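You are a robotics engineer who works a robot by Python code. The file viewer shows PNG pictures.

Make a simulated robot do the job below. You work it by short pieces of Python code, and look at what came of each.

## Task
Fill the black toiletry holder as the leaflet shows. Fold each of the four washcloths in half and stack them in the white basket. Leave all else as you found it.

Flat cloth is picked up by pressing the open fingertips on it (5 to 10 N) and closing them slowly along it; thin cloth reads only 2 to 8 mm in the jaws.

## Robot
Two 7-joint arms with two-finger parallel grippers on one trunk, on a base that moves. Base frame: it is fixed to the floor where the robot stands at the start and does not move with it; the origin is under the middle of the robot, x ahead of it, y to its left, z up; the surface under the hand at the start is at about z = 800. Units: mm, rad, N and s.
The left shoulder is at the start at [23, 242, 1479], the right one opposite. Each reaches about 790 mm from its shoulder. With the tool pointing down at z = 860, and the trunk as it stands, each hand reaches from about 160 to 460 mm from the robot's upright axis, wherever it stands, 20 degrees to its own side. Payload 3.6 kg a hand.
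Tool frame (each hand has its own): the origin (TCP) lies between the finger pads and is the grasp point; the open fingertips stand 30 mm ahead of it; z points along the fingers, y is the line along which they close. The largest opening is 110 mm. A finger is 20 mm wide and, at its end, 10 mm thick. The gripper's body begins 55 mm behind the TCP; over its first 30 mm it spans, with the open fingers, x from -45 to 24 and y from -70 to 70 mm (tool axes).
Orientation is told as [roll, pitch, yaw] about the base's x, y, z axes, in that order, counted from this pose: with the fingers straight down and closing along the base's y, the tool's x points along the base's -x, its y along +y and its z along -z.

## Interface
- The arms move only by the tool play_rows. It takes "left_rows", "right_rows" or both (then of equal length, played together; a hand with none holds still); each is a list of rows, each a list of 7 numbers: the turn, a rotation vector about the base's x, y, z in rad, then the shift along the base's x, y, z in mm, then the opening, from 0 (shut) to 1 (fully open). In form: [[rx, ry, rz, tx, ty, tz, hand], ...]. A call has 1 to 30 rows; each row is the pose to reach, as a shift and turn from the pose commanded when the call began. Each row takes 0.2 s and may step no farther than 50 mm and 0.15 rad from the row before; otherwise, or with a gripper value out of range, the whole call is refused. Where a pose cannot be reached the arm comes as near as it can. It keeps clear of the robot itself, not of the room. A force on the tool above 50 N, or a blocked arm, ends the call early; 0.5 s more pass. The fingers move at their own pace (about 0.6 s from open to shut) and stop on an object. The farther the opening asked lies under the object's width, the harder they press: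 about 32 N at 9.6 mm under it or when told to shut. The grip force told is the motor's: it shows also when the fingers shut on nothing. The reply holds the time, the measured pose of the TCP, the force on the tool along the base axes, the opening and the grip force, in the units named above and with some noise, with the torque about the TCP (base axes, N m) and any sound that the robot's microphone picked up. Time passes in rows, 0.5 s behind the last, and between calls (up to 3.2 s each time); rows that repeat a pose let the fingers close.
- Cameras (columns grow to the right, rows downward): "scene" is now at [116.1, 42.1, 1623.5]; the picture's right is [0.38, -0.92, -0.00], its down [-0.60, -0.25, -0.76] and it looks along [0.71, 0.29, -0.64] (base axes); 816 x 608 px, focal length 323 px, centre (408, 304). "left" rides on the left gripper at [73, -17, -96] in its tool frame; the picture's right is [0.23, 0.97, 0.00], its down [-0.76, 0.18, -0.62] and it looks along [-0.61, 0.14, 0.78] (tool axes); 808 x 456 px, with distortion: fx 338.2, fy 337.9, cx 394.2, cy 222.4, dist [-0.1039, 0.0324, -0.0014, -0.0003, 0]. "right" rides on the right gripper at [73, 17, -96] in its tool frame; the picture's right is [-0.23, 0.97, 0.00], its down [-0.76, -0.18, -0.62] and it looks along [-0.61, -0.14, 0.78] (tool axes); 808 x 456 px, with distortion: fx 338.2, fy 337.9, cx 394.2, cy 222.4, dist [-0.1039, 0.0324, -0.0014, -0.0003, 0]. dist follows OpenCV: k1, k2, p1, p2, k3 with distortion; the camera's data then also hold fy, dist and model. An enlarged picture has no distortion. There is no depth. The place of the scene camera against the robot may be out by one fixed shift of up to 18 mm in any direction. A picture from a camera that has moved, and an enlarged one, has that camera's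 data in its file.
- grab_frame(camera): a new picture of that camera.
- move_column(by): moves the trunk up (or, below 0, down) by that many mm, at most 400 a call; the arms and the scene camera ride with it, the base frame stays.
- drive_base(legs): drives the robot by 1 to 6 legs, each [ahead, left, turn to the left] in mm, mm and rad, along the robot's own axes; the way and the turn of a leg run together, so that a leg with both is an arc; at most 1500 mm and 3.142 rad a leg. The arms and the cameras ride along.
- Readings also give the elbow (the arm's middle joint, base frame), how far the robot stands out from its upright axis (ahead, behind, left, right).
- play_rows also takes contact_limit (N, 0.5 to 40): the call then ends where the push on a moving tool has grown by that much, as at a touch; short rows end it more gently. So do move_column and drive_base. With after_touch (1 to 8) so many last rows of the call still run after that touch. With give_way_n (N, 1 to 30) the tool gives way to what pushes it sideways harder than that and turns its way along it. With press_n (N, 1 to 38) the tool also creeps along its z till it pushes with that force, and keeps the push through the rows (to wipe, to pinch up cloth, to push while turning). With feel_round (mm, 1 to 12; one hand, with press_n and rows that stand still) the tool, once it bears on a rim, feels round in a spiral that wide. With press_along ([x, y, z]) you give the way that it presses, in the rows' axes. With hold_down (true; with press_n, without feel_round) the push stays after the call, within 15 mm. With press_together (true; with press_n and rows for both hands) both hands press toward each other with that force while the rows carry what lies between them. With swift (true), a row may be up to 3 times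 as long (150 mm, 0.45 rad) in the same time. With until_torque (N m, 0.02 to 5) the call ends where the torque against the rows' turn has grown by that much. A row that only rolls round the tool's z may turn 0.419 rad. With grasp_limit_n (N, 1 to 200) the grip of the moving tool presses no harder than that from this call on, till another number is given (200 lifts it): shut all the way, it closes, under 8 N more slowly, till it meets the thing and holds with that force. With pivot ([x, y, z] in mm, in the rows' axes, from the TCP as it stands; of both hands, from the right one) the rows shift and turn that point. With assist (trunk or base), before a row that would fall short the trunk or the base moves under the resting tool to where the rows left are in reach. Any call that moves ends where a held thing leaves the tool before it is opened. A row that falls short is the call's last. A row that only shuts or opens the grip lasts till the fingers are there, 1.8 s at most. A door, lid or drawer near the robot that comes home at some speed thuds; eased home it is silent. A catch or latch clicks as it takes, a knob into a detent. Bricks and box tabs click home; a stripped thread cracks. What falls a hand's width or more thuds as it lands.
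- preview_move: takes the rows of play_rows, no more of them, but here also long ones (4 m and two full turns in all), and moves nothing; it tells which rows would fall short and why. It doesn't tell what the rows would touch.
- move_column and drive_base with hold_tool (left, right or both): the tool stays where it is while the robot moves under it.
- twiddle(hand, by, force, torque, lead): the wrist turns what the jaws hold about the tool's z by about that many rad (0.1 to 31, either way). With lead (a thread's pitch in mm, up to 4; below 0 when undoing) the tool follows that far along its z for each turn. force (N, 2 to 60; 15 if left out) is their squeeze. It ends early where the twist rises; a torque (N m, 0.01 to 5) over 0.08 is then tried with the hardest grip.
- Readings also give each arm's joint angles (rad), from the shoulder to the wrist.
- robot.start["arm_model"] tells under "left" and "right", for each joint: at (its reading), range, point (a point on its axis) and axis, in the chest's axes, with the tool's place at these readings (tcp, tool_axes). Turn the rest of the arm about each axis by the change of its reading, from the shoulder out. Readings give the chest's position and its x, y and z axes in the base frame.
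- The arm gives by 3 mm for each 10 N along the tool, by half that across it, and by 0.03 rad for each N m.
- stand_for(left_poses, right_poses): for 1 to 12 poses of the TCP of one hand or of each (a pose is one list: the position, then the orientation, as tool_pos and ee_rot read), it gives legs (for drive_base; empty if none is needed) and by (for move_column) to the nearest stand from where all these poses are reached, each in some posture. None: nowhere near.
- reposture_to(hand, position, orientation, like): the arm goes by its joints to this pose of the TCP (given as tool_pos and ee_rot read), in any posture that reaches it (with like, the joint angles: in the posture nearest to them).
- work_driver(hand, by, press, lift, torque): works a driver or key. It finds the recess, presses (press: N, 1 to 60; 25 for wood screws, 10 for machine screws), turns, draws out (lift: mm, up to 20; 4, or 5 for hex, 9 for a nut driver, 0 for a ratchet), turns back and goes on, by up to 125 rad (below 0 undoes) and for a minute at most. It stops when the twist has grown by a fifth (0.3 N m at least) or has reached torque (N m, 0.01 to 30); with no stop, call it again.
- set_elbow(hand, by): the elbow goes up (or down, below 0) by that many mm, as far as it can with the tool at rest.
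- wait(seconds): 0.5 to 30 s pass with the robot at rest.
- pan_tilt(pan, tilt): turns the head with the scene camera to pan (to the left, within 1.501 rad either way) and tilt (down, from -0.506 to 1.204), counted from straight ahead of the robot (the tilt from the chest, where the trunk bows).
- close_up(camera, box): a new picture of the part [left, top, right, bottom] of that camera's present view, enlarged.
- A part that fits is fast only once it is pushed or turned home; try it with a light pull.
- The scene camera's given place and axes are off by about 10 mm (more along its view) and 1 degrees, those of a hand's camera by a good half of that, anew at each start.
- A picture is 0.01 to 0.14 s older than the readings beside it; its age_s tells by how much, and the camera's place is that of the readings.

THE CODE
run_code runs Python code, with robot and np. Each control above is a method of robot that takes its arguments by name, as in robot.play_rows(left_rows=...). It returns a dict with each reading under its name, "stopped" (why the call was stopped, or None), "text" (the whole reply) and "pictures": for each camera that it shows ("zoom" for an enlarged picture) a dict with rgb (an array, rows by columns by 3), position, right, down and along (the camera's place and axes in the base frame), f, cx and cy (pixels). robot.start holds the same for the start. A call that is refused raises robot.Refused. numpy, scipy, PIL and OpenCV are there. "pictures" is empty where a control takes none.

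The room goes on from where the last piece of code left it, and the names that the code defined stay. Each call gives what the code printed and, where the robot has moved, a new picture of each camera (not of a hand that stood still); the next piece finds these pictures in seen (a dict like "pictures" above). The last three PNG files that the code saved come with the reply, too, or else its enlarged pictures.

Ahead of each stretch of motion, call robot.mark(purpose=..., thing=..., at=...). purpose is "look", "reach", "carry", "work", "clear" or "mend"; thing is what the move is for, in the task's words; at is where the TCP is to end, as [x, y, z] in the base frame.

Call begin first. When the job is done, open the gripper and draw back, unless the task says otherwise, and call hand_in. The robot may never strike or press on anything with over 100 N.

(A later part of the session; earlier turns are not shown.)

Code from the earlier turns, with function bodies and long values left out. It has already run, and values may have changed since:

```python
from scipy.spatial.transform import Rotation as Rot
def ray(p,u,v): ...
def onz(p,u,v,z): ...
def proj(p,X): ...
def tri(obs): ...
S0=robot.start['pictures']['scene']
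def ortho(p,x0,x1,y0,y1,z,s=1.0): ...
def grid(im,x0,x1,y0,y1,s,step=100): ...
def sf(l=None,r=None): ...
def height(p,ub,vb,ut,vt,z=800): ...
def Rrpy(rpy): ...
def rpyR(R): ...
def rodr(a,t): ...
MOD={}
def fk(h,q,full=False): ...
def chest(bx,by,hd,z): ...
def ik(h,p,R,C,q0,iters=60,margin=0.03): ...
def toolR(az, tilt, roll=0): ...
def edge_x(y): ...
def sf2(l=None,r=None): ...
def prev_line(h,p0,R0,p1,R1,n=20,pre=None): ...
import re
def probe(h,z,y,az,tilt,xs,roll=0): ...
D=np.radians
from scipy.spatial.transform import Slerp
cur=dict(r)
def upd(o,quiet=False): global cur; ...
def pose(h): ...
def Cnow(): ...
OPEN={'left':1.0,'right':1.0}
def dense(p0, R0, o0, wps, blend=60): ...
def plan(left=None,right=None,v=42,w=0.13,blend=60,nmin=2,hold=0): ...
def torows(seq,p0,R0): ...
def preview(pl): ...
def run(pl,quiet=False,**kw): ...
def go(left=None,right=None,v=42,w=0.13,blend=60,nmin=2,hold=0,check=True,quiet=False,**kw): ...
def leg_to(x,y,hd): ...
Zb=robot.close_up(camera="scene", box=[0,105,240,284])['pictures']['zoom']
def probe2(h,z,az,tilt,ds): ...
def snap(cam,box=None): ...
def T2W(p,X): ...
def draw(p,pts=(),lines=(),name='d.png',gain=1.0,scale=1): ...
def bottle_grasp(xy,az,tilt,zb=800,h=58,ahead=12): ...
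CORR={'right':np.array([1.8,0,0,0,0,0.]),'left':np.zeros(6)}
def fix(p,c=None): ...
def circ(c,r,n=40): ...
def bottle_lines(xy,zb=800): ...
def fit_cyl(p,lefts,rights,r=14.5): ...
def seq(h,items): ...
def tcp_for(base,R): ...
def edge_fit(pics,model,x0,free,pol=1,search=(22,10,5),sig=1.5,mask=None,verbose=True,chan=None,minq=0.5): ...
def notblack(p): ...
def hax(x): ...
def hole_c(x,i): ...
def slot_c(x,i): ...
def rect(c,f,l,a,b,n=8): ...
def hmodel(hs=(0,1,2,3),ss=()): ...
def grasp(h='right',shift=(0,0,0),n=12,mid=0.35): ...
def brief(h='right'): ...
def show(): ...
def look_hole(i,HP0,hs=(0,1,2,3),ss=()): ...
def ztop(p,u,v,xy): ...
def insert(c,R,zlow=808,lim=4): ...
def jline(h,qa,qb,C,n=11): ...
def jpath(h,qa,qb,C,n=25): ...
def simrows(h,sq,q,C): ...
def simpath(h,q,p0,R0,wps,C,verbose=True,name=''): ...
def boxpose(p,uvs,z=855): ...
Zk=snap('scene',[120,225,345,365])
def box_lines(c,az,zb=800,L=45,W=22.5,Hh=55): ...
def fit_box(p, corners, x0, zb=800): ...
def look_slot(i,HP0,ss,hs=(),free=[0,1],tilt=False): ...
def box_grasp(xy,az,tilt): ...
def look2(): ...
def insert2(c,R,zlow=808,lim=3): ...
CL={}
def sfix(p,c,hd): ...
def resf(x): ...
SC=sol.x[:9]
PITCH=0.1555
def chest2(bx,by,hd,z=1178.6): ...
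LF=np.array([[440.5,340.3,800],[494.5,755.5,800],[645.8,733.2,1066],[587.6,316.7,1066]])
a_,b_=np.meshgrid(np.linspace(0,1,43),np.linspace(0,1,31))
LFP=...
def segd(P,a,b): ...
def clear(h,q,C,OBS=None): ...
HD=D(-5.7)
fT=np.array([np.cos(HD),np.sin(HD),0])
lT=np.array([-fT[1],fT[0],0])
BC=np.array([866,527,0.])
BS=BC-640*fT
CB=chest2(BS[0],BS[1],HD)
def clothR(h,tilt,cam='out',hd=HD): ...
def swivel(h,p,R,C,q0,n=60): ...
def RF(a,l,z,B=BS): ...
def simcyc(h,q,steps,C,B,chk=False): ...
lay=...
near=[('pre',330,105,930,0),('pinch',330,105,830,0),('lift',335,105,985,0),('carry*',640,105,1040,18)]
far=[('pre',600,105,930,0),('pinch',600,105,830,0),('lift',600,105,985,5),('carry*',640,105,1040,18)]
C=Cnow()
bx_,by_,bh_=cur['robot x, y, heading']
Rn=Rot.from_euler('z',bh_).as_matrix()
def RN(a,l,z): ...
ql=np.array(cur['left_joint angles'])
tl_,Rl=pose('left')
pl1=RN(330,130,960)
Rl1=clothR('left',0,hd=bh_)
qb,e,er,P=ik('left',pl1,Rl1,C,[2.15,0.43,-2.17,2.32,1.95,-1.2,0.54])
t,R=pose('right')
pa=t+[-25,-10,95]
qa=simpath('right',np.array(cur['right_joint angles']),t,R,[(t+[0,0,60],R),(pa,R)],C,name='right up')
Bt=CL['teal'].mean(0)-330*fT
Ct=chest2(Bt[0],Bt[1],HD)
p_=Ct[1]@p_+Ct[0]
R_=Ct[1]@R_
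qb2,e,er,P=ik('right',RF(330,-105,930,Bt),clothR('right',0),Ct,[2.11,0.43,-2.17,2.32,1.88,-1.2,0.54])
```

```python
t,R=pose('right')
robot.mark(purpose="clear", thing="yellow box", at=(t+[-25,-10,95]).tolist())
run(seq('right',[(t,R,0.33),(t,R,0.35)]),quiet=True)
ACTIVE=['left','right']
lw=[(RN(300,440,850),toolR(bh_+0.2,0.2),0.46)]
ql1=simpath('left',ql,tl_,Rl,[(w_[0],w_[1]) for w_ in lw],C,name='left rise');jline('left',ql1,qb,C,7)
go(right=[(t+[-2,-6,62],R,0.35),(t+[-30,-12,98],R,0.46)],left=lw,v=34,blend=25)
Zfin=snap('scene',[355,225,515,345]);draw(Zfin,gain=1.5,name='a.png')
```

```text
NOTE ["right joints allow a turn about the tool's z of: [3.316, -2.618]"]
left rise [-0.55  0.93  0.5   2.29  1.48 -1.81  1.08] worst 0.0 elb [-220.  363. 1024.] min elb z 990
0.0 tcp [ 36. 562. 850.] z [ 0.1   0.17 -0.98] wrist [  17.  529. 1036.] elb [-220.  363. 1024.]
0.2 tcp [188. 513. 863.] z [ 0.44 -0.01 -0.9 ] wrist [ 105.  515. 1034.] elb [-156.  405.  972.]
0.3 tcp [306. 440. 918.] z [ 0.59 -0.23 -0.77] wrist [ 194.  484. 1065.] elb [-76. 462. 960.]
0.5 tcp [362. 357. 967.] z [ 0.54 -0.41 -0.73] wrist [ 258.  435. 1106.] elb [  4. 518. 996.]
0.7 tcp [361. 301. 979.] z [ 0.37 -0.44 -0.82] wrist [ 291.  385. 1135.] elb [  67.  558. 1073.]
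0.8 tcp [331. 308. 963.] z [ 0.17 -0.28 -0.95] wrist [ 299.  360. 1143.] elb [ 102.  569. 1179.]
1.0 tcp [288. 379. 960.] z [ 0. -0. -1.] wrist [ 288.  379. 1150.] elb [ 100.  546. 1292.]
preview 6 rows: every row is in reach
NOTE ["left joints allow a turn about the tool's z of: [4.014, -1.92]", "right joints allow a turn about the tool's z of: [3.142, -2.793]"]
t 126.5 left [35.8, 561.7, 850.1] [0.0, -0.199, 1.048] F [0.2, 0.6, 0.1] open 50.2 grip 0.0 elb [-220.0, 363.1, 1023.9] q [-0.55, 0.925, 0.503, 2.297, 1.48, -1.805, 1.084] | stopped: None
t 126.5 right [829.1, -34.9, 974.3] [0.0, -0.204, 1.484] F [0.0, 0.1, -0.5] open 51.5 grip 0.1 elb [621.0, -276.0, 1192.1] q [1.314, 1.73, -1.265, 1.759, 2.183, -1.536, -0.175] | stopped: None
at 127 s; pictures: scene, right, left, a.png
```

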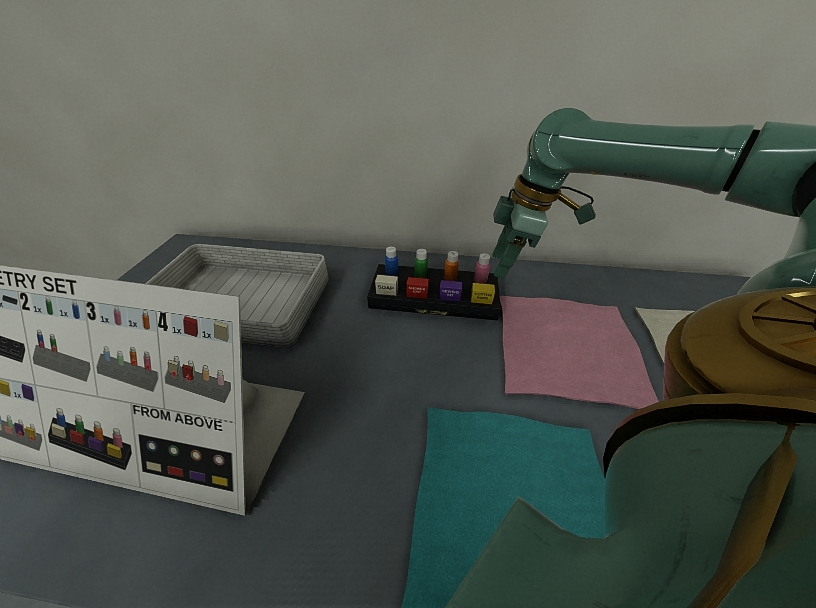

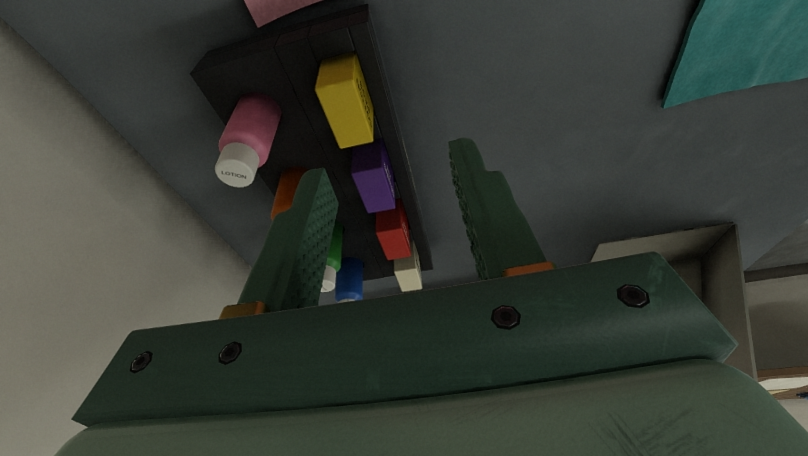

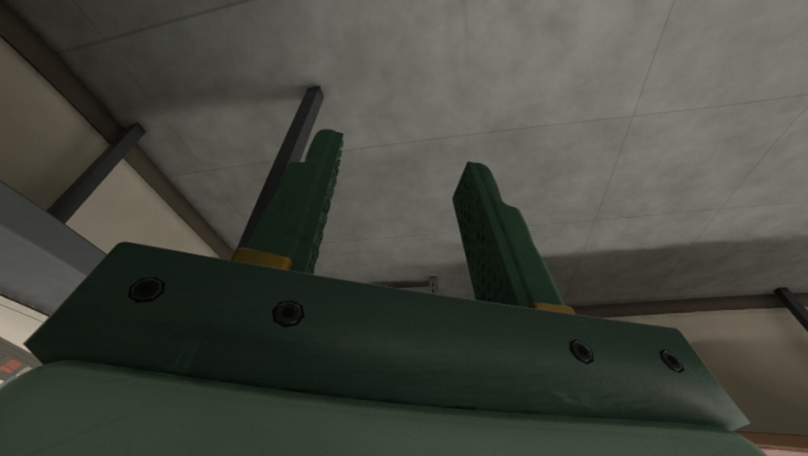

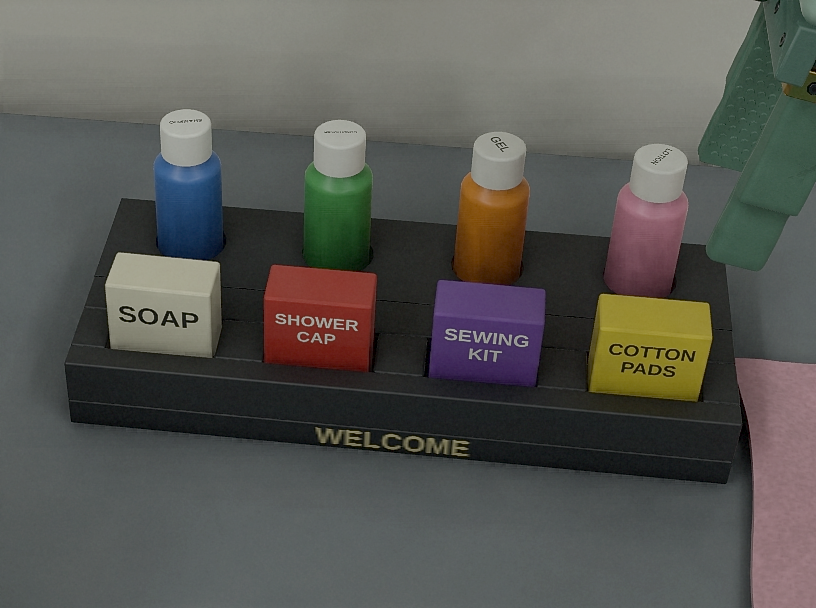

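```python
tc=CL['teal'].mean(0)
robot.mark(purpose="reach", thing="teal washcloth", at=[float(x) for x in RF(330,105,830,Bt)])
o=upd(robot.reposture_to(hand='left',position=pl1.tolist(),orientation=rpyR(Rl1).tolist(),like=qb.tolist()))
leg=leg_to(Bt[0],Bt[1],HD);print(leg)
o=upd(robot.drive_base(legs=[leg]));print(cur['robot x, y, heading'])
o=upd(robot.pan_tilt(pan=0.0,tilt=0.85),True)
S5=snap('scene')
```

```text
t 131.4 left [288.8, 378.9, 959.7] [0.0, -0.004, -0.724] F [0.3, 0.3, 0.1] open 50.2 grip 0.0 elb [98.9, 548.0, 1290.2] q [2.206, 0.546, -2.169, 2.377, 1.976, -1.236, 0.461] | stopped: None
t 131.4 right [829.2, -34.9, 973.9] [0.002, -0.204, 1.484] F [0.0, -0.1, 0.0] open 51.5 grip 0.1 elb [622.0, -275.9, 1191.8] q [1.312, 1.728, -1.269, 1.756, 2.182, -1.532, -0.176] | stopped: None
[-36.58291718143352, -26.081169510748023, -0.9464837673636768]
t 134.5 left [486.7, 100.1, 959.6] [-0.002, -0.005, -1.691] F [0.6, 0.2, 0.2] open 50.2 grip 0.1 elb [517.0, 351.9, 1289.9] q [2.206, 0.548, -2.169, 2.377, 1.976, -1.236, 0.461] | stopped: None
t 134.5 right [453.0, -580.2, 973.9] [0.0, -0.204, 0.517] F [-0.1, 0.4, 0.0] open 51.5 grip 0.0 elb [136.0, -547.2, 1192.0] q [1.312, 1.726, -1.269, 1.758, 2.182, -1.532, -0.175] | stopped: None
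[142.3, 15.8, -0.118]
at 136 s; pictures: scene, right, left
```

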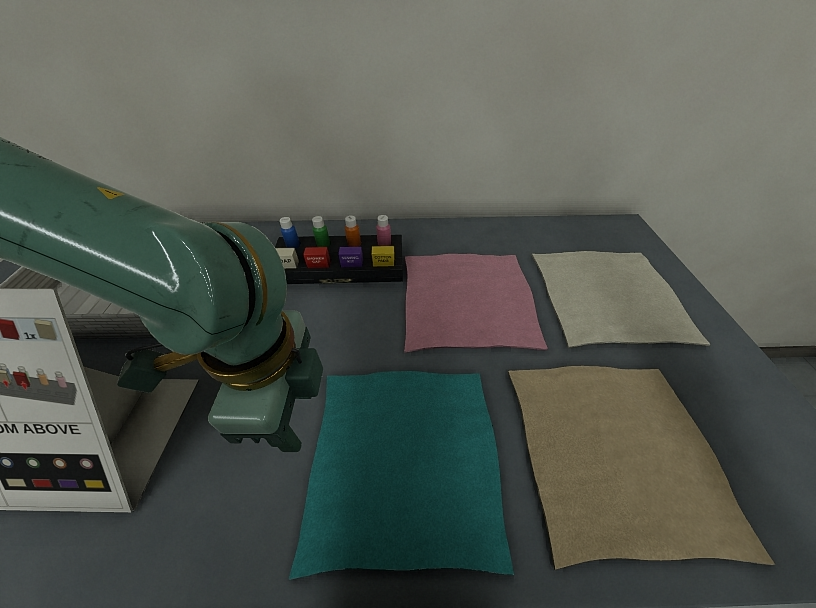

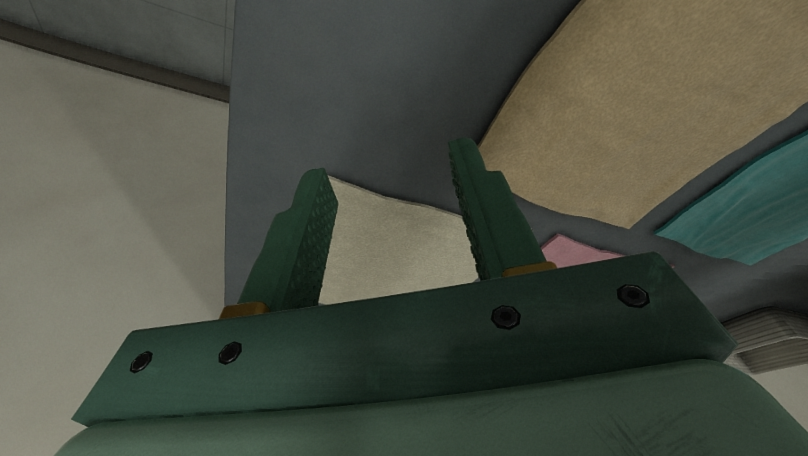

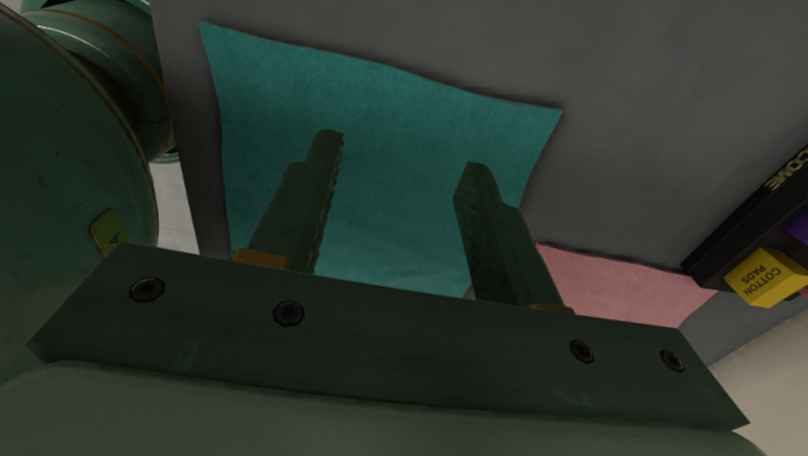

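```python
def sc(p): return sfix(p,SC,cur['robot x, y, heading'][2])
P5=np.array([onz(sc(S5),u,v,804) for u,v in[(327,376),(480,374),(514,574),(288,580)]]);print(P5,P5.mean(0))
ZA=snap('left',[260,90,560,260]);w=cur['left_opening']/2
fl=[T2W(ZA,[[10,s*w,-10],[10,s*w,30],[-10,s*w,30],[-10,s*w,-10]]) for s in(1,-1)]+[T2W(ZA,[[10,s*w,30],[10,s*(w+10),30]]) for s in (1,-1)]
draw(ZA,lines=fl,gain=2.2,name='a.png')
HDc=D(-6.4);fC=np.array([np.cos(HDc),np.sin(HDc),0]);lC=np.array([-fC[1],fC[0],0])
pr_=P5.mean(0)-lC*105;pr_[2]=935
C=Cnow();qb2,e,er,P=ik('right',pr_,clothR('right',0,hd=HDc),C,[2.15,0.43,-2.2,2.32,1.88,-1.2,0.54]);print(qb2,e)
robot.mark(purpose="reach", thing="teal washcloth", at=[float(pr_[0]),float(pr_[1]),830])
o=upd(robot.reposture_to(hand='right',position=pr_.tolist(),orientation=rpyR(clothR('right',0,hd=HDc)).tolist(),like=qb2.tolist()))
```

```text
[[ 611.64   94.32  804.  ]
 [ 584.66 -167.04  804.  ]
 [ 322.4  -137.21  804.  ]
 [ 347.6   125.88  804.  ]] [466.58 -21.01 804.  ]
[ 2.14  0.4  -2.17  2.32  1.9  -1.18  0.55] 0.0014521479811591797
t 138.9 left [487.0, 99.9, 959.8] [0.0, -0.005, -1.692] F [0.9, 0.1, 0.2] open 50.2 grip 0.0 elb [517.0, 351.9, 1289.9] q [2.213, 0.55, -2.166, 2.381, 1.983, -1.237, 0.459] | stopped: None
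t 138.9 right [455.7, -125.3, 934.5] [-0.003, -0.002, 1.462] F [0.1, 0.0, -0.4] open 51.5 grip 0.1 elb [454.1, -369.0, 1281.0] q [2.15, 0.396, -2.175, 2.33, 1.895, -1.169, 0.552] | stopped: None
at 139 s; pictures: scene, right, a.png
```

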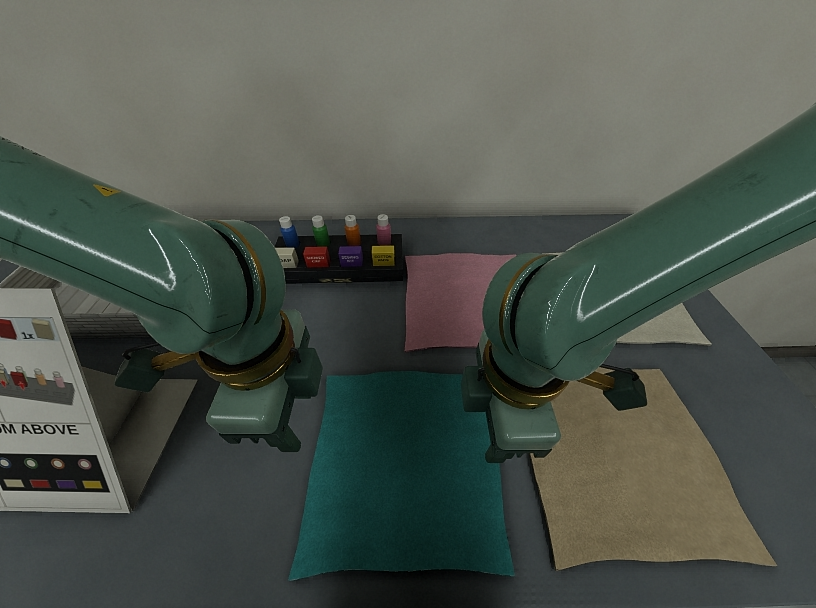

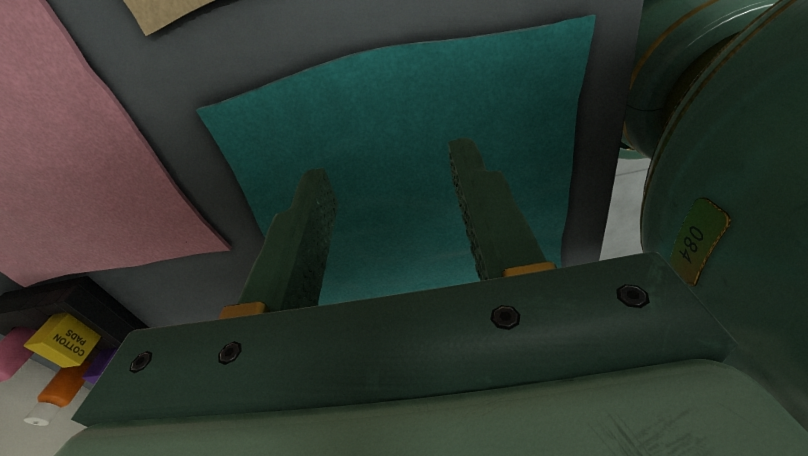

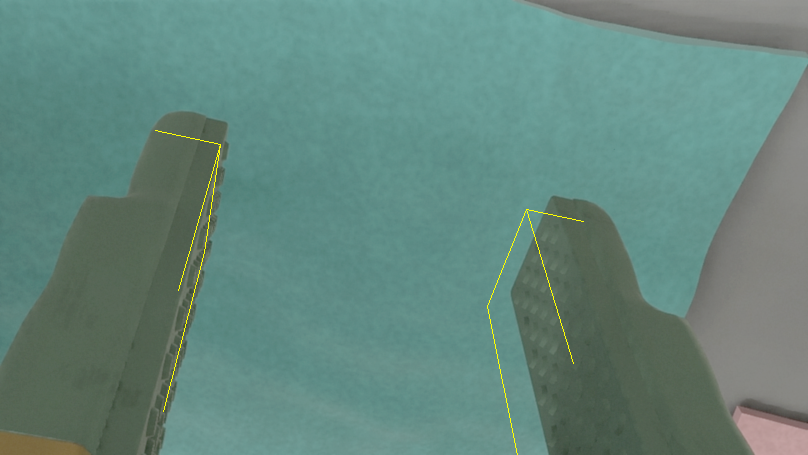

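```python
CORR['left']=np.array([-2.6,2.6,4,0,0,0.])
LA=snap('left');RA=snap('right')
Lc=[onz(fix(LA),u,v,804) for u,v in[(562,109),(199,21)]];Rc=[onz(fix(RA),u,v,804) for u,v in[(196,108),(596,14)]]
print('left cam FL,NL',Lc,np.mean(Lc,0),'scene',(P5[0]+P5[3])/2)
print('right cam FR,NR',Rc,np.mean(Rc,0),'scene',(P5[1]+P5[2])/2)
print('left edge mid',onz(fix(LA),385,64,804),'right edge mid',onz(fix(RA),380,47,804))
I=grid(ortho(sc(S5),280,660,-220,180,804,2),280,660,-220,180,2,50);I.save('o.png')
```

```text
left cam FL,NL [array([613.82,  94.54, 804.  ]), array([349.01, 126.68, 804.  ])] [481.42 110.61 804.  ] scene [479.62 110.1  804.  ]
right cam FR,NR [array([ 586.51, -166.57,  804.  ]), array([ 322.9 , -135.01,  804.  ])] [ 454.71 -150.79  804.  ] scene [ 453.53 -152.13  804.  ]
left edge mid [475.94 110.07 804.  ] right edge mid [ 452.15 -157.96  804.  ]
at 139 s; pictures: o.png
```

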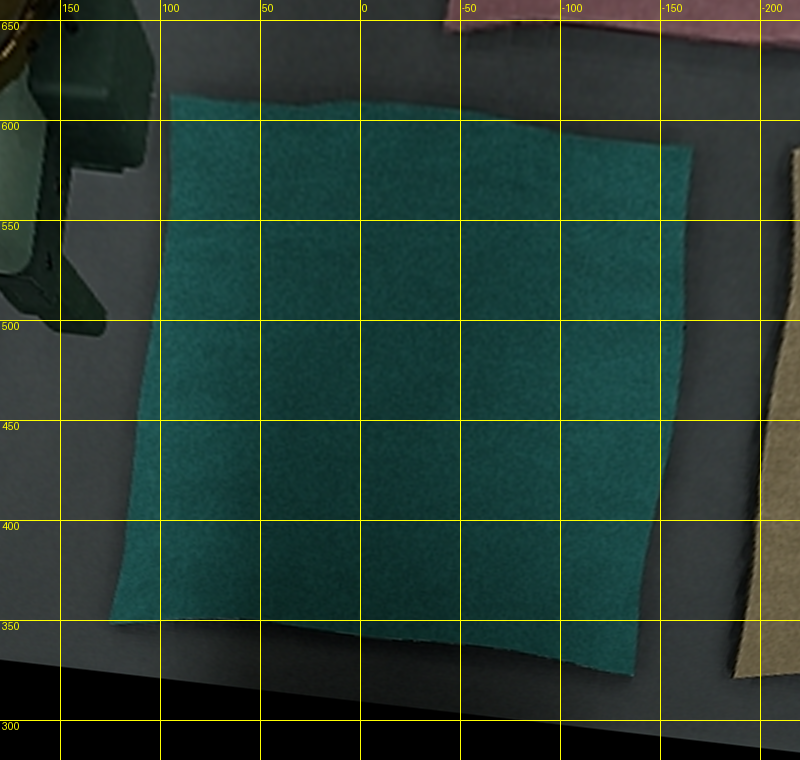

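```python
def pinch(pL,pR,hd,w0=0.46,press=7,via=None,z0=836):
    RL=clothR('left',0,hd=hd);RR=clothR('right',0,hd=hd)
    a=np.array([pL[0],pL[1],z0]);b=np.array([pR[0],pR[1],z0])
    go(left=(via[0] if via else [])+[(a+[0,0,35],RL,w0),(a,RL,w0)],right=(via[1] if via else [])+[(b+[0,0,35],RR,w0),(b,RR,w0)],v=30,blend=18,grasp_limit_n=200)
    ops=[w0]*4+list(np.linspace(w0,0,11)[1:])+[0,0]
    rows=[[0,0,0,0,0,0,float(o)] for o in ops]
    o=upd(robot.play_rows(left_rows=rows,right_rows=rows,press_n=press));OPEN['left']=OPEN['right']=0.0
    print([l for l in o['text'].split('\n') if not re.match(r'(time_s|left_|right_|trunk travel|robot x|stands out|chest |head pan)',l)])
robot.mark(purpose="reach", thing="teal washcloth", at=[457.5,-129,830])
pinch((478.5,81),(457.5,-129),D(-6.0))
```

```text
preview 7 rows: every row is in reach
NOTE ["left joints allow a turn about the tool's z of: [3.665, -2.269]", "right joints allow a turn about the tool's z of: [2.269, -3.491]"]
t 140.8 left [478.5, 81.1, 835.9] [-0.005, 0.0, -1.672] F [0.7, 0.2, 0.3] open 50.2 grip 0.0 elb [554.0, 304.0, 1194.9] q [1.861, 0.391, -2.283, 2.227, 1.55, -1.147, 0.653] | stopped: None
t 140.8 right [457.1, -129.3, 836.1] [0.002, 0.0, 1.463] F [-0.3, 0.2, 0.0] open 51.5 grip 0.1 elb [478.0, -358.9, 1200.9] q [1.881, 0.346, -2.295, 2.203, 1.566, -1.112, 0.62] | stopped: None
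t 149.1 left [476.7, 80.7, 833.8] [-0.004, -0.005, -1.67] F [-2.2, -1.0, 6.8] open 8.1 grip 8.7 elb [554.0, 304.2, 1192.0] q [1.852, 0.393, -2.285, 2.227, 1.536, -1.143, 0.658] | stopped: None
t 149.1 right [456.8, -128.9, 833.4] [0.003, -0.002, 1.464] F [0.1, -0.2, 6.7] open 7.3 grip 8.1 elb [478.0, -358.9, 1198.9] q [1.873, 0.344, -2.297, 2.194, 1.56, -1.108, 0.614] | stopped: None
["left joints allow a turn about the tool's z of: [3.665, -2.269]", "right joints allow a turn about the tool's z of: [2.269, -3.665]"]
at 149 s; pictures: scene, right, left
```

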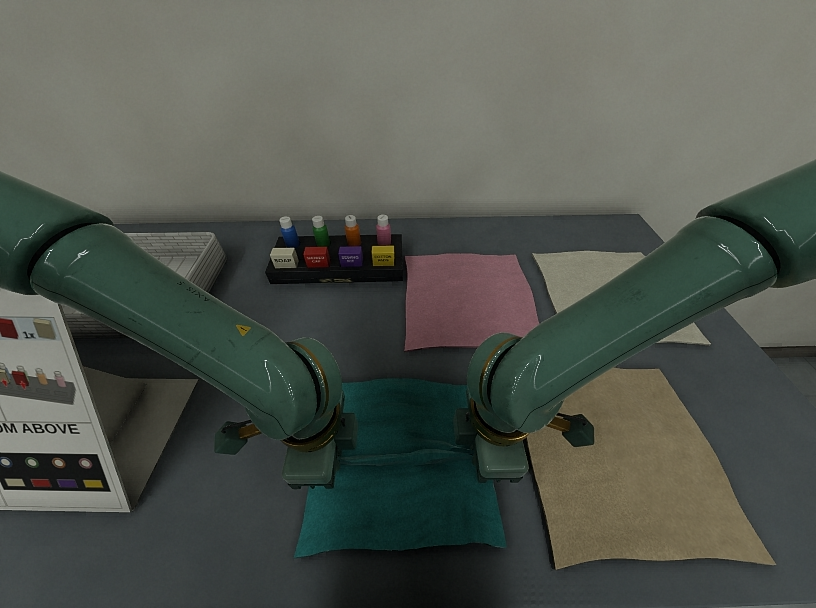

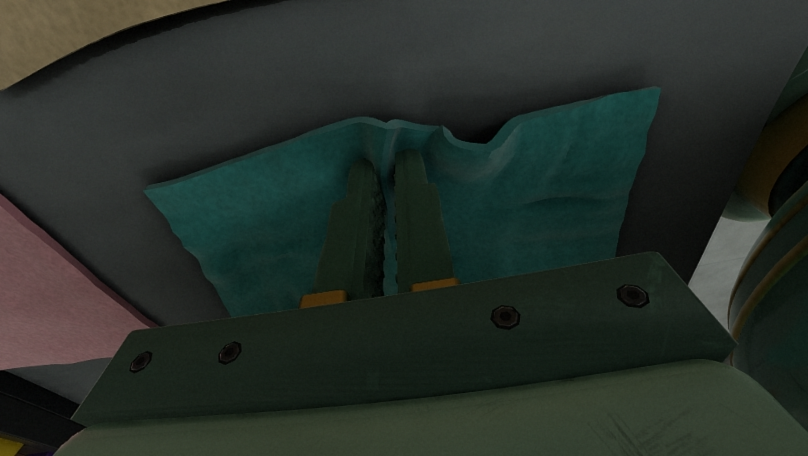

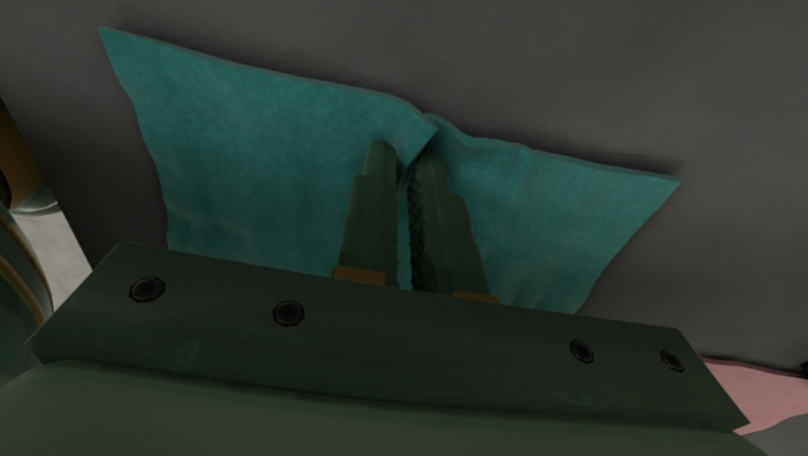

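```python
def base_now():
    b=cur['robot x, y, heading'];return np.array([b[0],b[1],0]),np.array([np.cos(b[2]),np.sin(b[2]),0]),np.array([-np.sin(b[2]),np.cos(b[2]),0]),b[2]
def both(pts,sep,hd=None,**kw):
    # pts: list of (centre xyz, tilt deg, opening or None[, heading])
    L=[];Rr=[]
    for w_ in pts:
        h_=w_[3] if len(w_)>3 else hd;l=np.array([-np.sin(h_),np.cos(h_),0]);c=np.array(w_[0],float)
        L.append((c+l*sep/2,clothR('left',D(w_[1]),hd=h_),w_[2]));Rr.append((c-l*sep/2,clothR('right',D(w_[1]),hd=h_),w_[2]))
    return go(left=L,right=Rr,**kw)
def mid(): 
    a,b=pose('left')[0],pose('right')[0];d=a-b;return (a+b)/2,np.linalg.norm(d),np.arctan2(d[1],d[0])-np.pi/2
m,SEP,hdm=mid();print(m,SEP,np.degrees(hdm))
B0,f0,l0,h0=base_now()
carry=B0+f0*630+[0,0,1040]
robot.mark(purpose="work", thing="teal washcloth", at=(carry-l0*SEP/2).tolist())
both([(m+[0,0,175],0,None,hdm),(carry,16,None,h0)],SEP,v=26,blend=60)
Zc=snap('scene',[290,150,530,330]);draw(Zc,gain=1.3,name='a.png')
```

```text
[466.75 -24.1  833.6 ] 210.54294098829342 -5.423561528182086
preview 20 rows: every row is in reach
NOTE ["left joints allow a turn about the tool's z of: [2.967, -3.491]", "right joints allow a turn about the tool's z of: [3.491, -2.967]"]
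t 154.5 left [781.1, 46.8, 1037.3] [0.279, 0.003, -1.69] F [0.5, -1.2, 0.4] open 4.2 grip 32.0 elb [547.0, 274.2, 1261.8] q [2.063, 0.305, -1.984, 1.271, 2.155, -1.436, -0.236] | stopped: None
t 154.5 right [754.8, -163.2, 1037.8] [-0.277, 0.001, 1.452] F [0.4, 1.4, -0.5] open 6.8 grip 6.8 elb [476.0, -330.8, 1263.9] q [2.068, 0.271, -1.993, 1.25, 2.175, -1.431, -0.232] | stopped: None
at 155 s; pictures: scene, right, left, a.png
```

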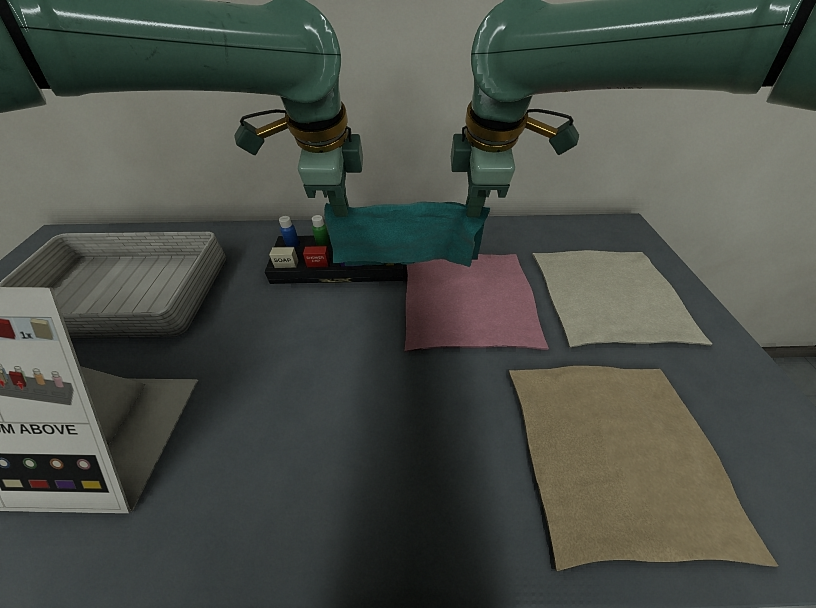

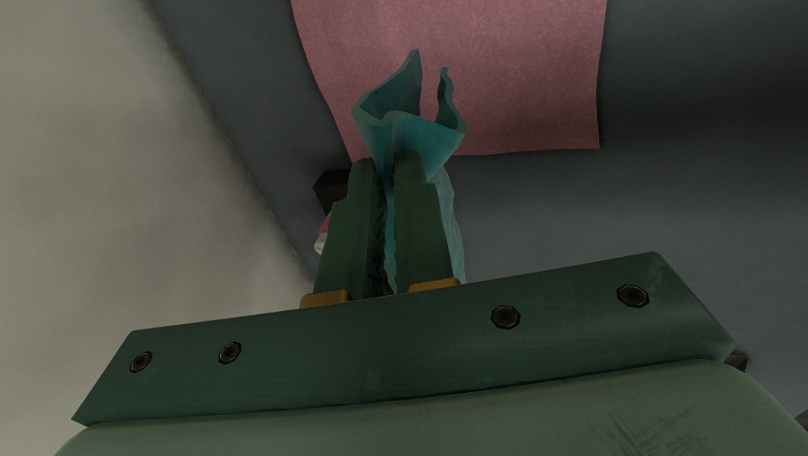

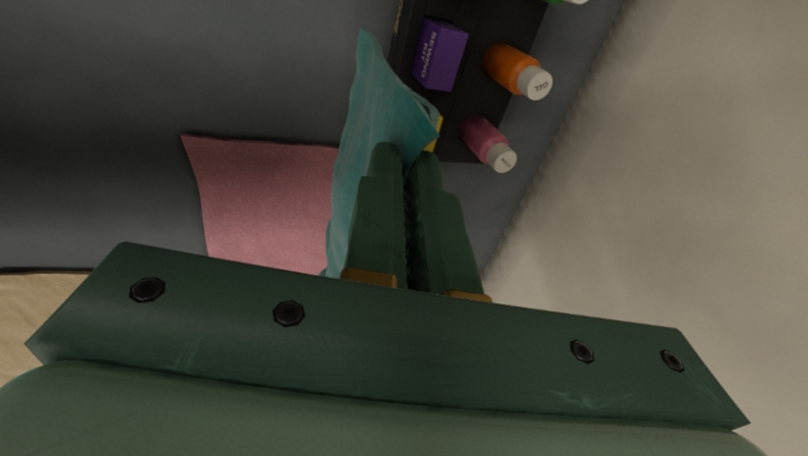

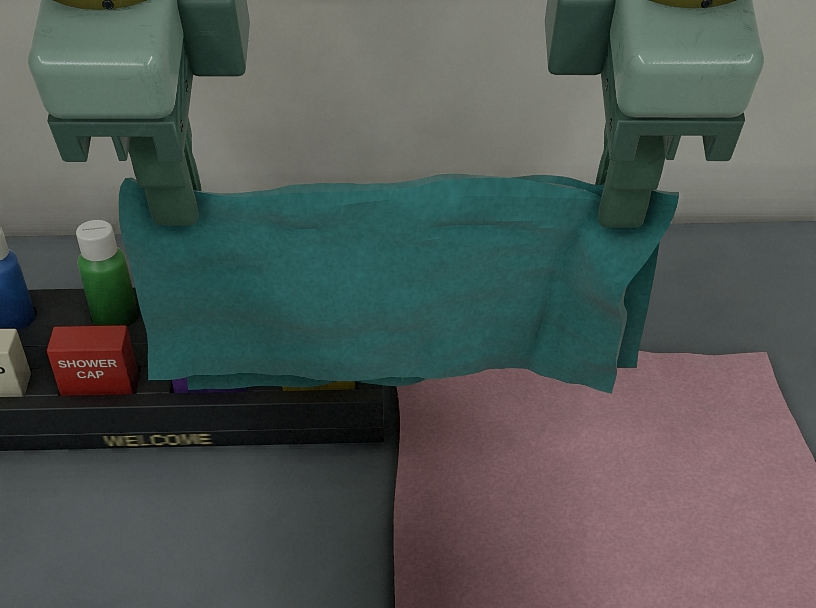

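```python
LA=snap('left');RA=snap('right')
print('bottom L',tri([(fix(LA),360,30),(sc(Zc),148,380)]),'bottom R',tri([(fix(RA),445,67),(sc(Zc),613,393)]),tri([(fix(RA),416,48),(sc(Zc),638,367)]))
robot.mark(purpose="carry", thing="teal washcloth", at=RF(577,-105,846).tolist())
upd(robot.play_rows(right_rows=[[0,0,0,0,0,0,0]],grasp_limit_n=200))
C=Cnow();d=BS-B0
print('clear',[min(round(clear(h,cur[h+'_joint angles'],(C[0]+d*s,C[1]))) for s in np.linspace(0,1,25)) for h in('left','right')])
o=upd(robot.drive_base(legs=[leg_to(BS[0]-3,BS[1],HD)]));print(cur['robot x, y, heading'])
S6=snap('scene')
```

```text
bottom L (array([792.62,  75.11, 898.79]), [1.5, 1.5]) bottom R (array([ 752.8 , -176.78,  899.78]), [1.3, 1.3]) (array([ 766.19, -193.65,  904.92]), [1.0, 1.0])
t 155.6 left [781.6, 46.4, 1037.5] [0.279, 0.003, -1.69] F [0.6, -1.4, 0.4] open 4.2 grip 32.1 elb [547.0, 274.2, 1261.8] q [2.063, 0.304, -1.984, 1.267, 2.157, -1.436, -0.237] | stopped: None
t 155.6 right [755.1, -163.5, 1037.4] [-0.276, 0.001, 1.452] F [0.3, 1.3, -0.3] open 6.8 grip 6.6 elb [476.0, -330.8, 1263.9] q [2.066, 0.271, -1.993, 1.25, 2.175, -1.431, -0.232] | stopped: None
clear [115, 120]
t 159.8 left [866.5, 631.2, 1037.3] [0.279, 0.003, -1.674] F [0.3, -1.4, 0.1] open 4.2 grip 31.5 elb [628.0, 855.0, 1261.9] q [2.063, 0.304, -1.984, 1.267, 2.157, -1.438, -0.237] | stopped: None
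t 159.8 right [843.3, 421.2, 1037.5] [-0.276, 0.002, 1.468] F [0.0, 1.1, -0.2] open 6.8 grip 6.6 elb [567.1, 248.9, 1264.0] q [2.066, 0.271, -1.993, 1.248, 2.175, -1.431, -0.232] | stopped: None
[228.7, 585.5, -0.106]
at 160 s; pictures: scene, right, left
```

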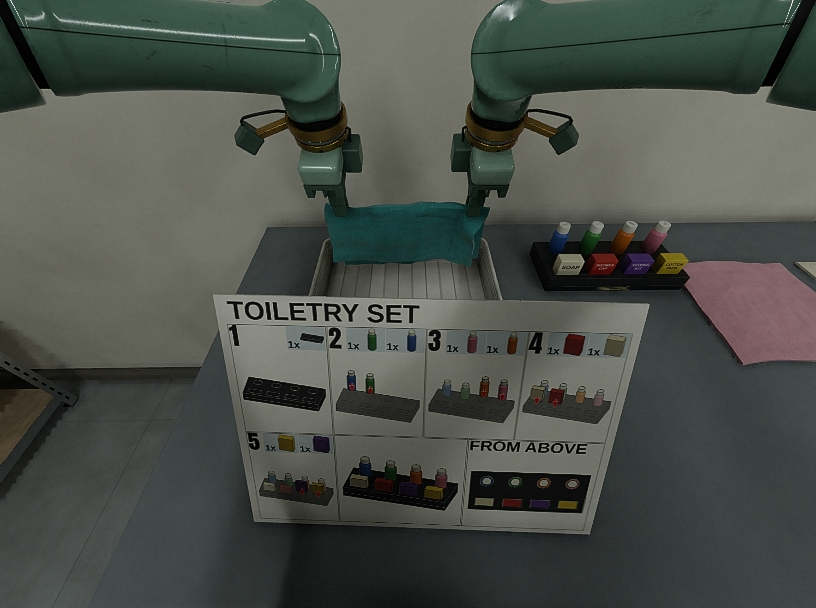

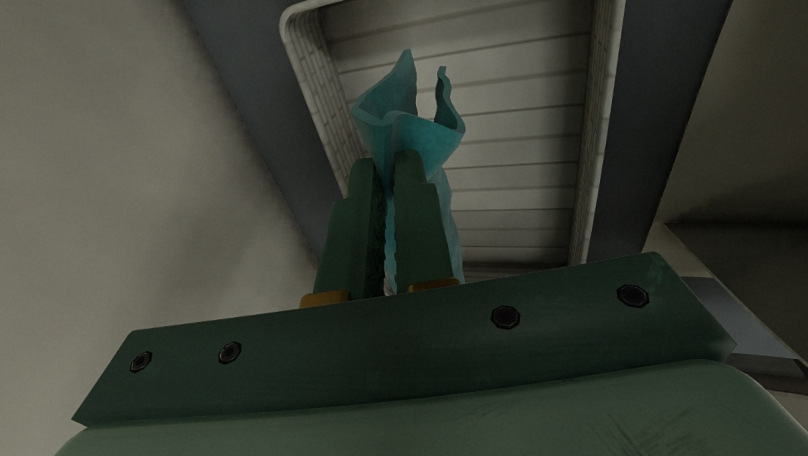

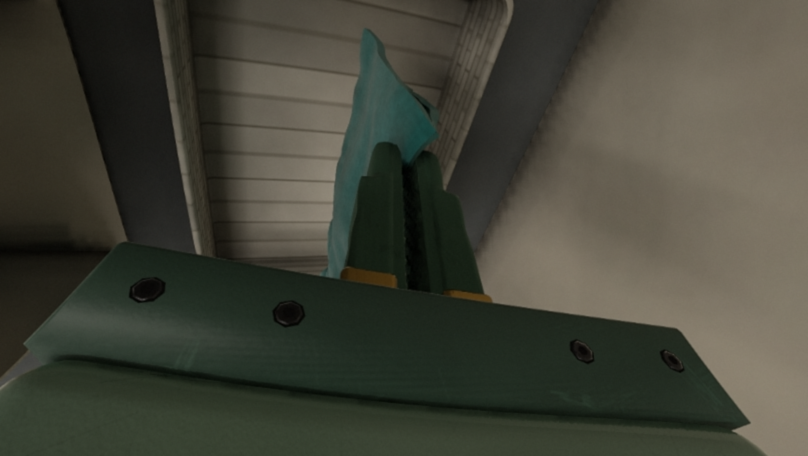

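```python
B0,f0,l0,h0=base_now()
def rf(P): P=np.atleast_2d(P)-B0;return np.stack([P@f0,P@l0,P[:,2]],1).round()
s6=sc(S6)
print('leaflet top R',tri([(s6,649,304),(sfix(Zk,SC,.847),432,310),(sfix(Zb,SC,0),60,118),(sfix(S5,SC,-.118),50,289)]))
print('leaflet top L',tri([(s6,213,294),(sfix(S0,SC,0),259,283)]))
print('rf',rf([onz(s6,649,304,1066),onz(s6,213,294,1066)]),rf(LF))
LA=snap('left');RA=snap('right')
print('near rim R cam',rf([onz(fix(RA),u,v,868) for u,v in[(618,10),(603,130),(584,255)]]),'far rim',rf([onz(fix(RA),u,v,868) for u,v in[(285,40),(338,185)]]),'right rim',rf([onz(fix(RA),305,5,868)]))
print('near rim L cam',rf([onz(fix(LA),u,v,868) for u,v in[(163,10),(180,130),(202,250)]]),'far rim',rf([onz(fix(LA),u,v,868) for u,v in[(505,25),(450,165)]]))
print('floor R cam',rf([onz(fix(RA),u,v,805) for u,v in[(322,12),(345,110),(590,40),(570,255)]]),'L cam',rf([onz(fix(LA),u,v,805) for u,v in[(190,10),(217,250),(465,10),(440,100)]]))
print('scene rims',rf([onz(s6,u,v,868) for u,v in[(324,247),(311,292),(486,247),(500,295)]]))
```

```text
leaflet top R (array([ 587.63,  317.28, 1066.69]), [0.2, 0.7, 1.0, 1.7])
leaflet top L (array([ 646.94,  735.15, 1064.04]), [0.6, 0.6])
rf [[ 386. -229. 1066.]
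 [ 397.  191. 1066.]] [[ 237. -221.  800.]
 [ 246.  197.  800.]
 [ 399.  191. 1066.]
 [ 385. -229. 1066.]]
near rim R cam [[ 524. -123.  868.]
 [ 524.  -43.  868.]
 [ 523.   88.  868.]] far rim [[ 757. -144.  868.]
 [ 759.   -3.  868.]] right rim [[ 730. -163.  868.]]
near rim L cam [[521. 131. 868.]
 [521.  52. 868.]
 [523. -72. 868.]] far rim [[754. 164. 868.]
 [751.  37. 868.]]
floor R cam [[ 751. -152.  805.]
 [ 759.  -58.  805.]
 [ 527.  -92.  805.]
 [ 523.  153.  805.]] L cam [[ 524.  122.  805.]
 [ 525. -134.  805.]
 [ 749.  164.  805.]
 [ 753.   78.  805.]]
scene rims [[ 723.  180.  868.]
 [ 591.  180.  868.]
 [ 724. -162.  868.]
 [ 585. -166.  868.]]
at 160 s; pictures: none, as the robot has not moved
```

```python
BASK=B0+f0*639+l0*8;print(BASK)   # basket centre, fixed in the room
hB=D(-6.1);fB=np.array([np.cos(hB),np.sin(hB),0]);lB=np.array([-fB[1],fB[0],0])
def tipc(a,z,tilt,lat=0): return BASK+fB*(a-30*np.sin(D(tilt)))+lB*lat+[0,0,z+30*np.cos(D(tilt))]
def simplan(pl):
    C=Cnow();out={}
    for h,sq in pl.items():
        q=np.array(cur[h+'_joint angles']);cm=1e9;worst=0;q4=9
        for p,R,o in sq:
            q,e,er,P=ik(h,p,R,C,q);cm=min(cm,clear(h,q,C));worst=max(worst,e+300*er);q4=min(q4,q[3])
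        print(h,'min clearance',round(cm),'err',round(worst,1),'min q4',round(q4,2),'end q',q);out[h]=cm
    return min(out.values())
def bplan(pts,sep,hd=None,**kw):
    L=[];Rr=[]
    for w_ in pts:
        h_=w_[3] if len(w_)>3 else hd;l=np.array([-np.sin(h_),np.cos(h_),0]);c=np.array(w_[0],float)
        L.append((c+l*sep/2,clothR('left',D(w_[1]),hd=h_),w_[2]));Rr.append((c-l*sep/2,clothR('right',D(w_[1]),hd=h_),w_[2]))
    return plan(left=L,right=Rr,**kw)
zf=805
pl_=bplan([(tipc(78,zf+150,25),25,None),(tipc(78,zf+108,25),25,None),(tipc(14,zf+60,19),19,None),(tipc(-48,zf+14,12),12,None)],SEP,hB,v=15,blend=16)
cm=simplan(pl_);t_=preview(pl_)
if cm>25 and 'every row' in t_:
    robot.mark(purpose="carry", thing="teal washcloth", at=pl_['right'][-1][0].tolist())
    run(pl_)
```

```text
[864.96 525.85   0.  ]
left min clearance 46 err 0.1 min q4 0.91 end q [ 1.77  0.3  -2.12  1.35  1.83 -1.12 -0.16]
right min clearance 40 err 0.1 min q4 0.89 end q [ 1.78  0.25 -2.13  1.33  1.85 -1.11 -0.14]
preview 21 rows: every row is in reach
NOTE ["left joints allow a turn about the tool's z of: [2.793, -3.316]", "right joints allow a turn about the tool's z of: [3.316, -2.793]"]
t 164.9 left [821.5, 635.9, 848.6] [0.209, 0.0, -1.675] F [0.6, -0.2, 0.6] open 4.2 grip 31.7 elb [641.0, 853.9, 1171.0] q [1.77, 0.3, -2.114, 1.354, 1.829, -1.124, -0.15] | stopped: None
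t 164.9 right [799.8, 426.9, 848.2] [-0.211, 0.0, 1.463] F [0.1, 0.4, 0.3] open 6.8 grip 6.7 elb [581.0, 249.0, 1170.9] q [1.772, 0.258, -2.124, 1.33, 1.845, -1.121, -0.134] | stopped: None
at 165 s; pictures: scene, right, left
```

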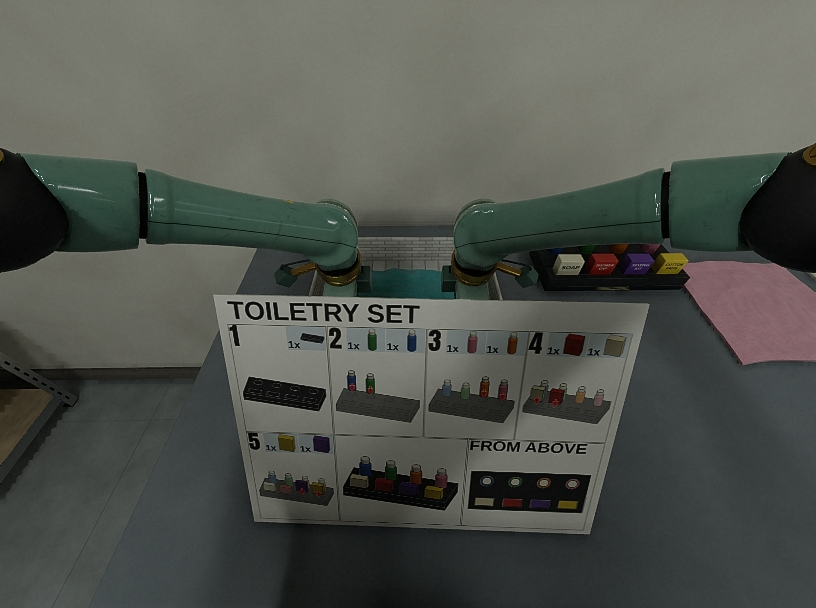

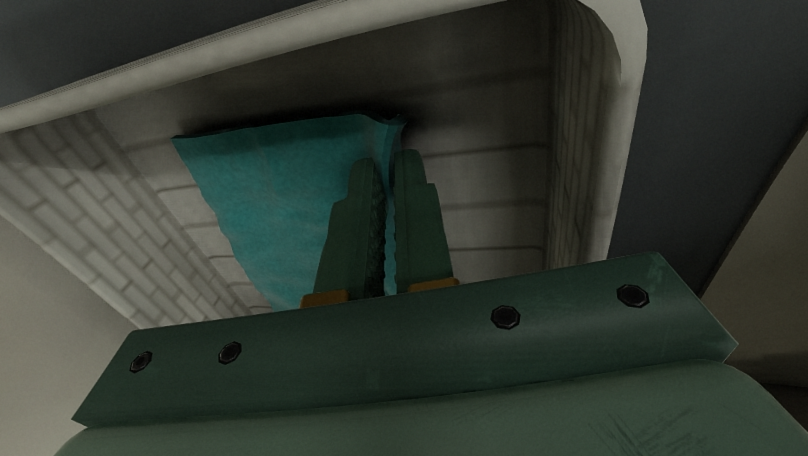

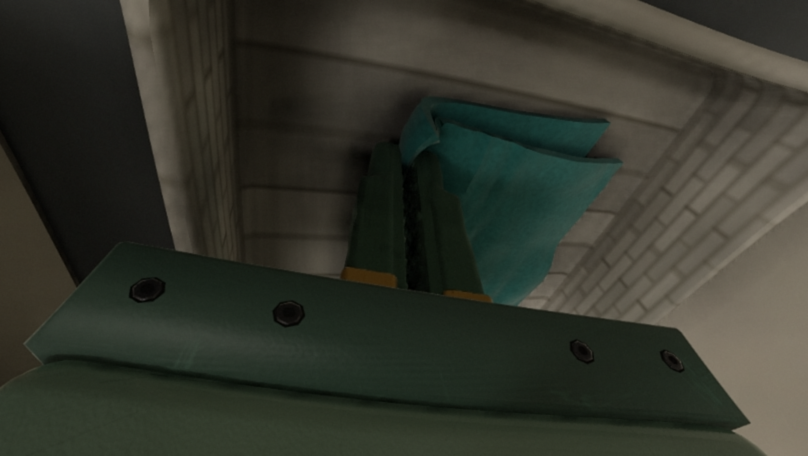

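```python
def release(zf,a0=-48,lat=0):
    pl1_=bplan([(tipc(a0-3,zf+14,12,lat),12,0.28)],SEP,hB,nmin=2)
    run(pl1_,quiet=True)
    pl2_=bplan([(tipc(a0-24,zf+30,10,lat),10,0.30),(tipc(a0-22,zf+85,10,lat),10,0.46),(tipc(-30,965,10,lat),10,0.46)],SEP,hB,v=24,blend=14)
    cm=simplan(pl2_);t_=preview(pl2_)
    if cm>20 and 'every row' in t_: run(pl2_)
robot.mark(purpose="clear", thing="teal washcloth", at=(tipc(-30,965,10)-lB*SEP/2).tolist())
release(805)
```

```text
NOTE ["left joints allow a turn about the tool's z of: [2.793, -3.316]", "right joints allow a turn about the tool's z of: [3.316, -2.793]"]
left min clearance 45 err 0.1 min q4 1.31 end q [ 2.01  0.32 -2.02  1.31  2.2  -1.42 -0.23]
right min clearance 42 err 0.1 min q4 1.29 end q [ 2.01  0.28 -2.02  1.29  2.21 -1.42 -0.21]
preview 9 rows: every row is in reach
NOTE ["left joints allow a turn about the tool's z of: [2.967, -3.491]", "right joints allow a turn about the tool's z of: [3.491, -2.967]"]
t 168.0 left [841.0, 634.2, 994.7] [0.178, -0.002, -1.681] F [0.7, 0.2, 0.4] open 50.2 grip 0.1 elb [632.1, 860.0, 1246.1] q [2.012, 0.321, -2.012, 1.325, 2.187, -1.422, -0.227] | stopped: None
t 168.0 right [818.9, 425.1, 994.7] [-0.178, -0.002, 1.464] F [-0.1, 0.2, -0.1] open 50.7 grip 0.0 elb [570.1, 245.1, 1246.9] q [2.012, 0.279, -2.018, 1.3, 2.199, -1.419, -0.206] | stopped: None
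at 168 s; pictures: scene, right, left
```

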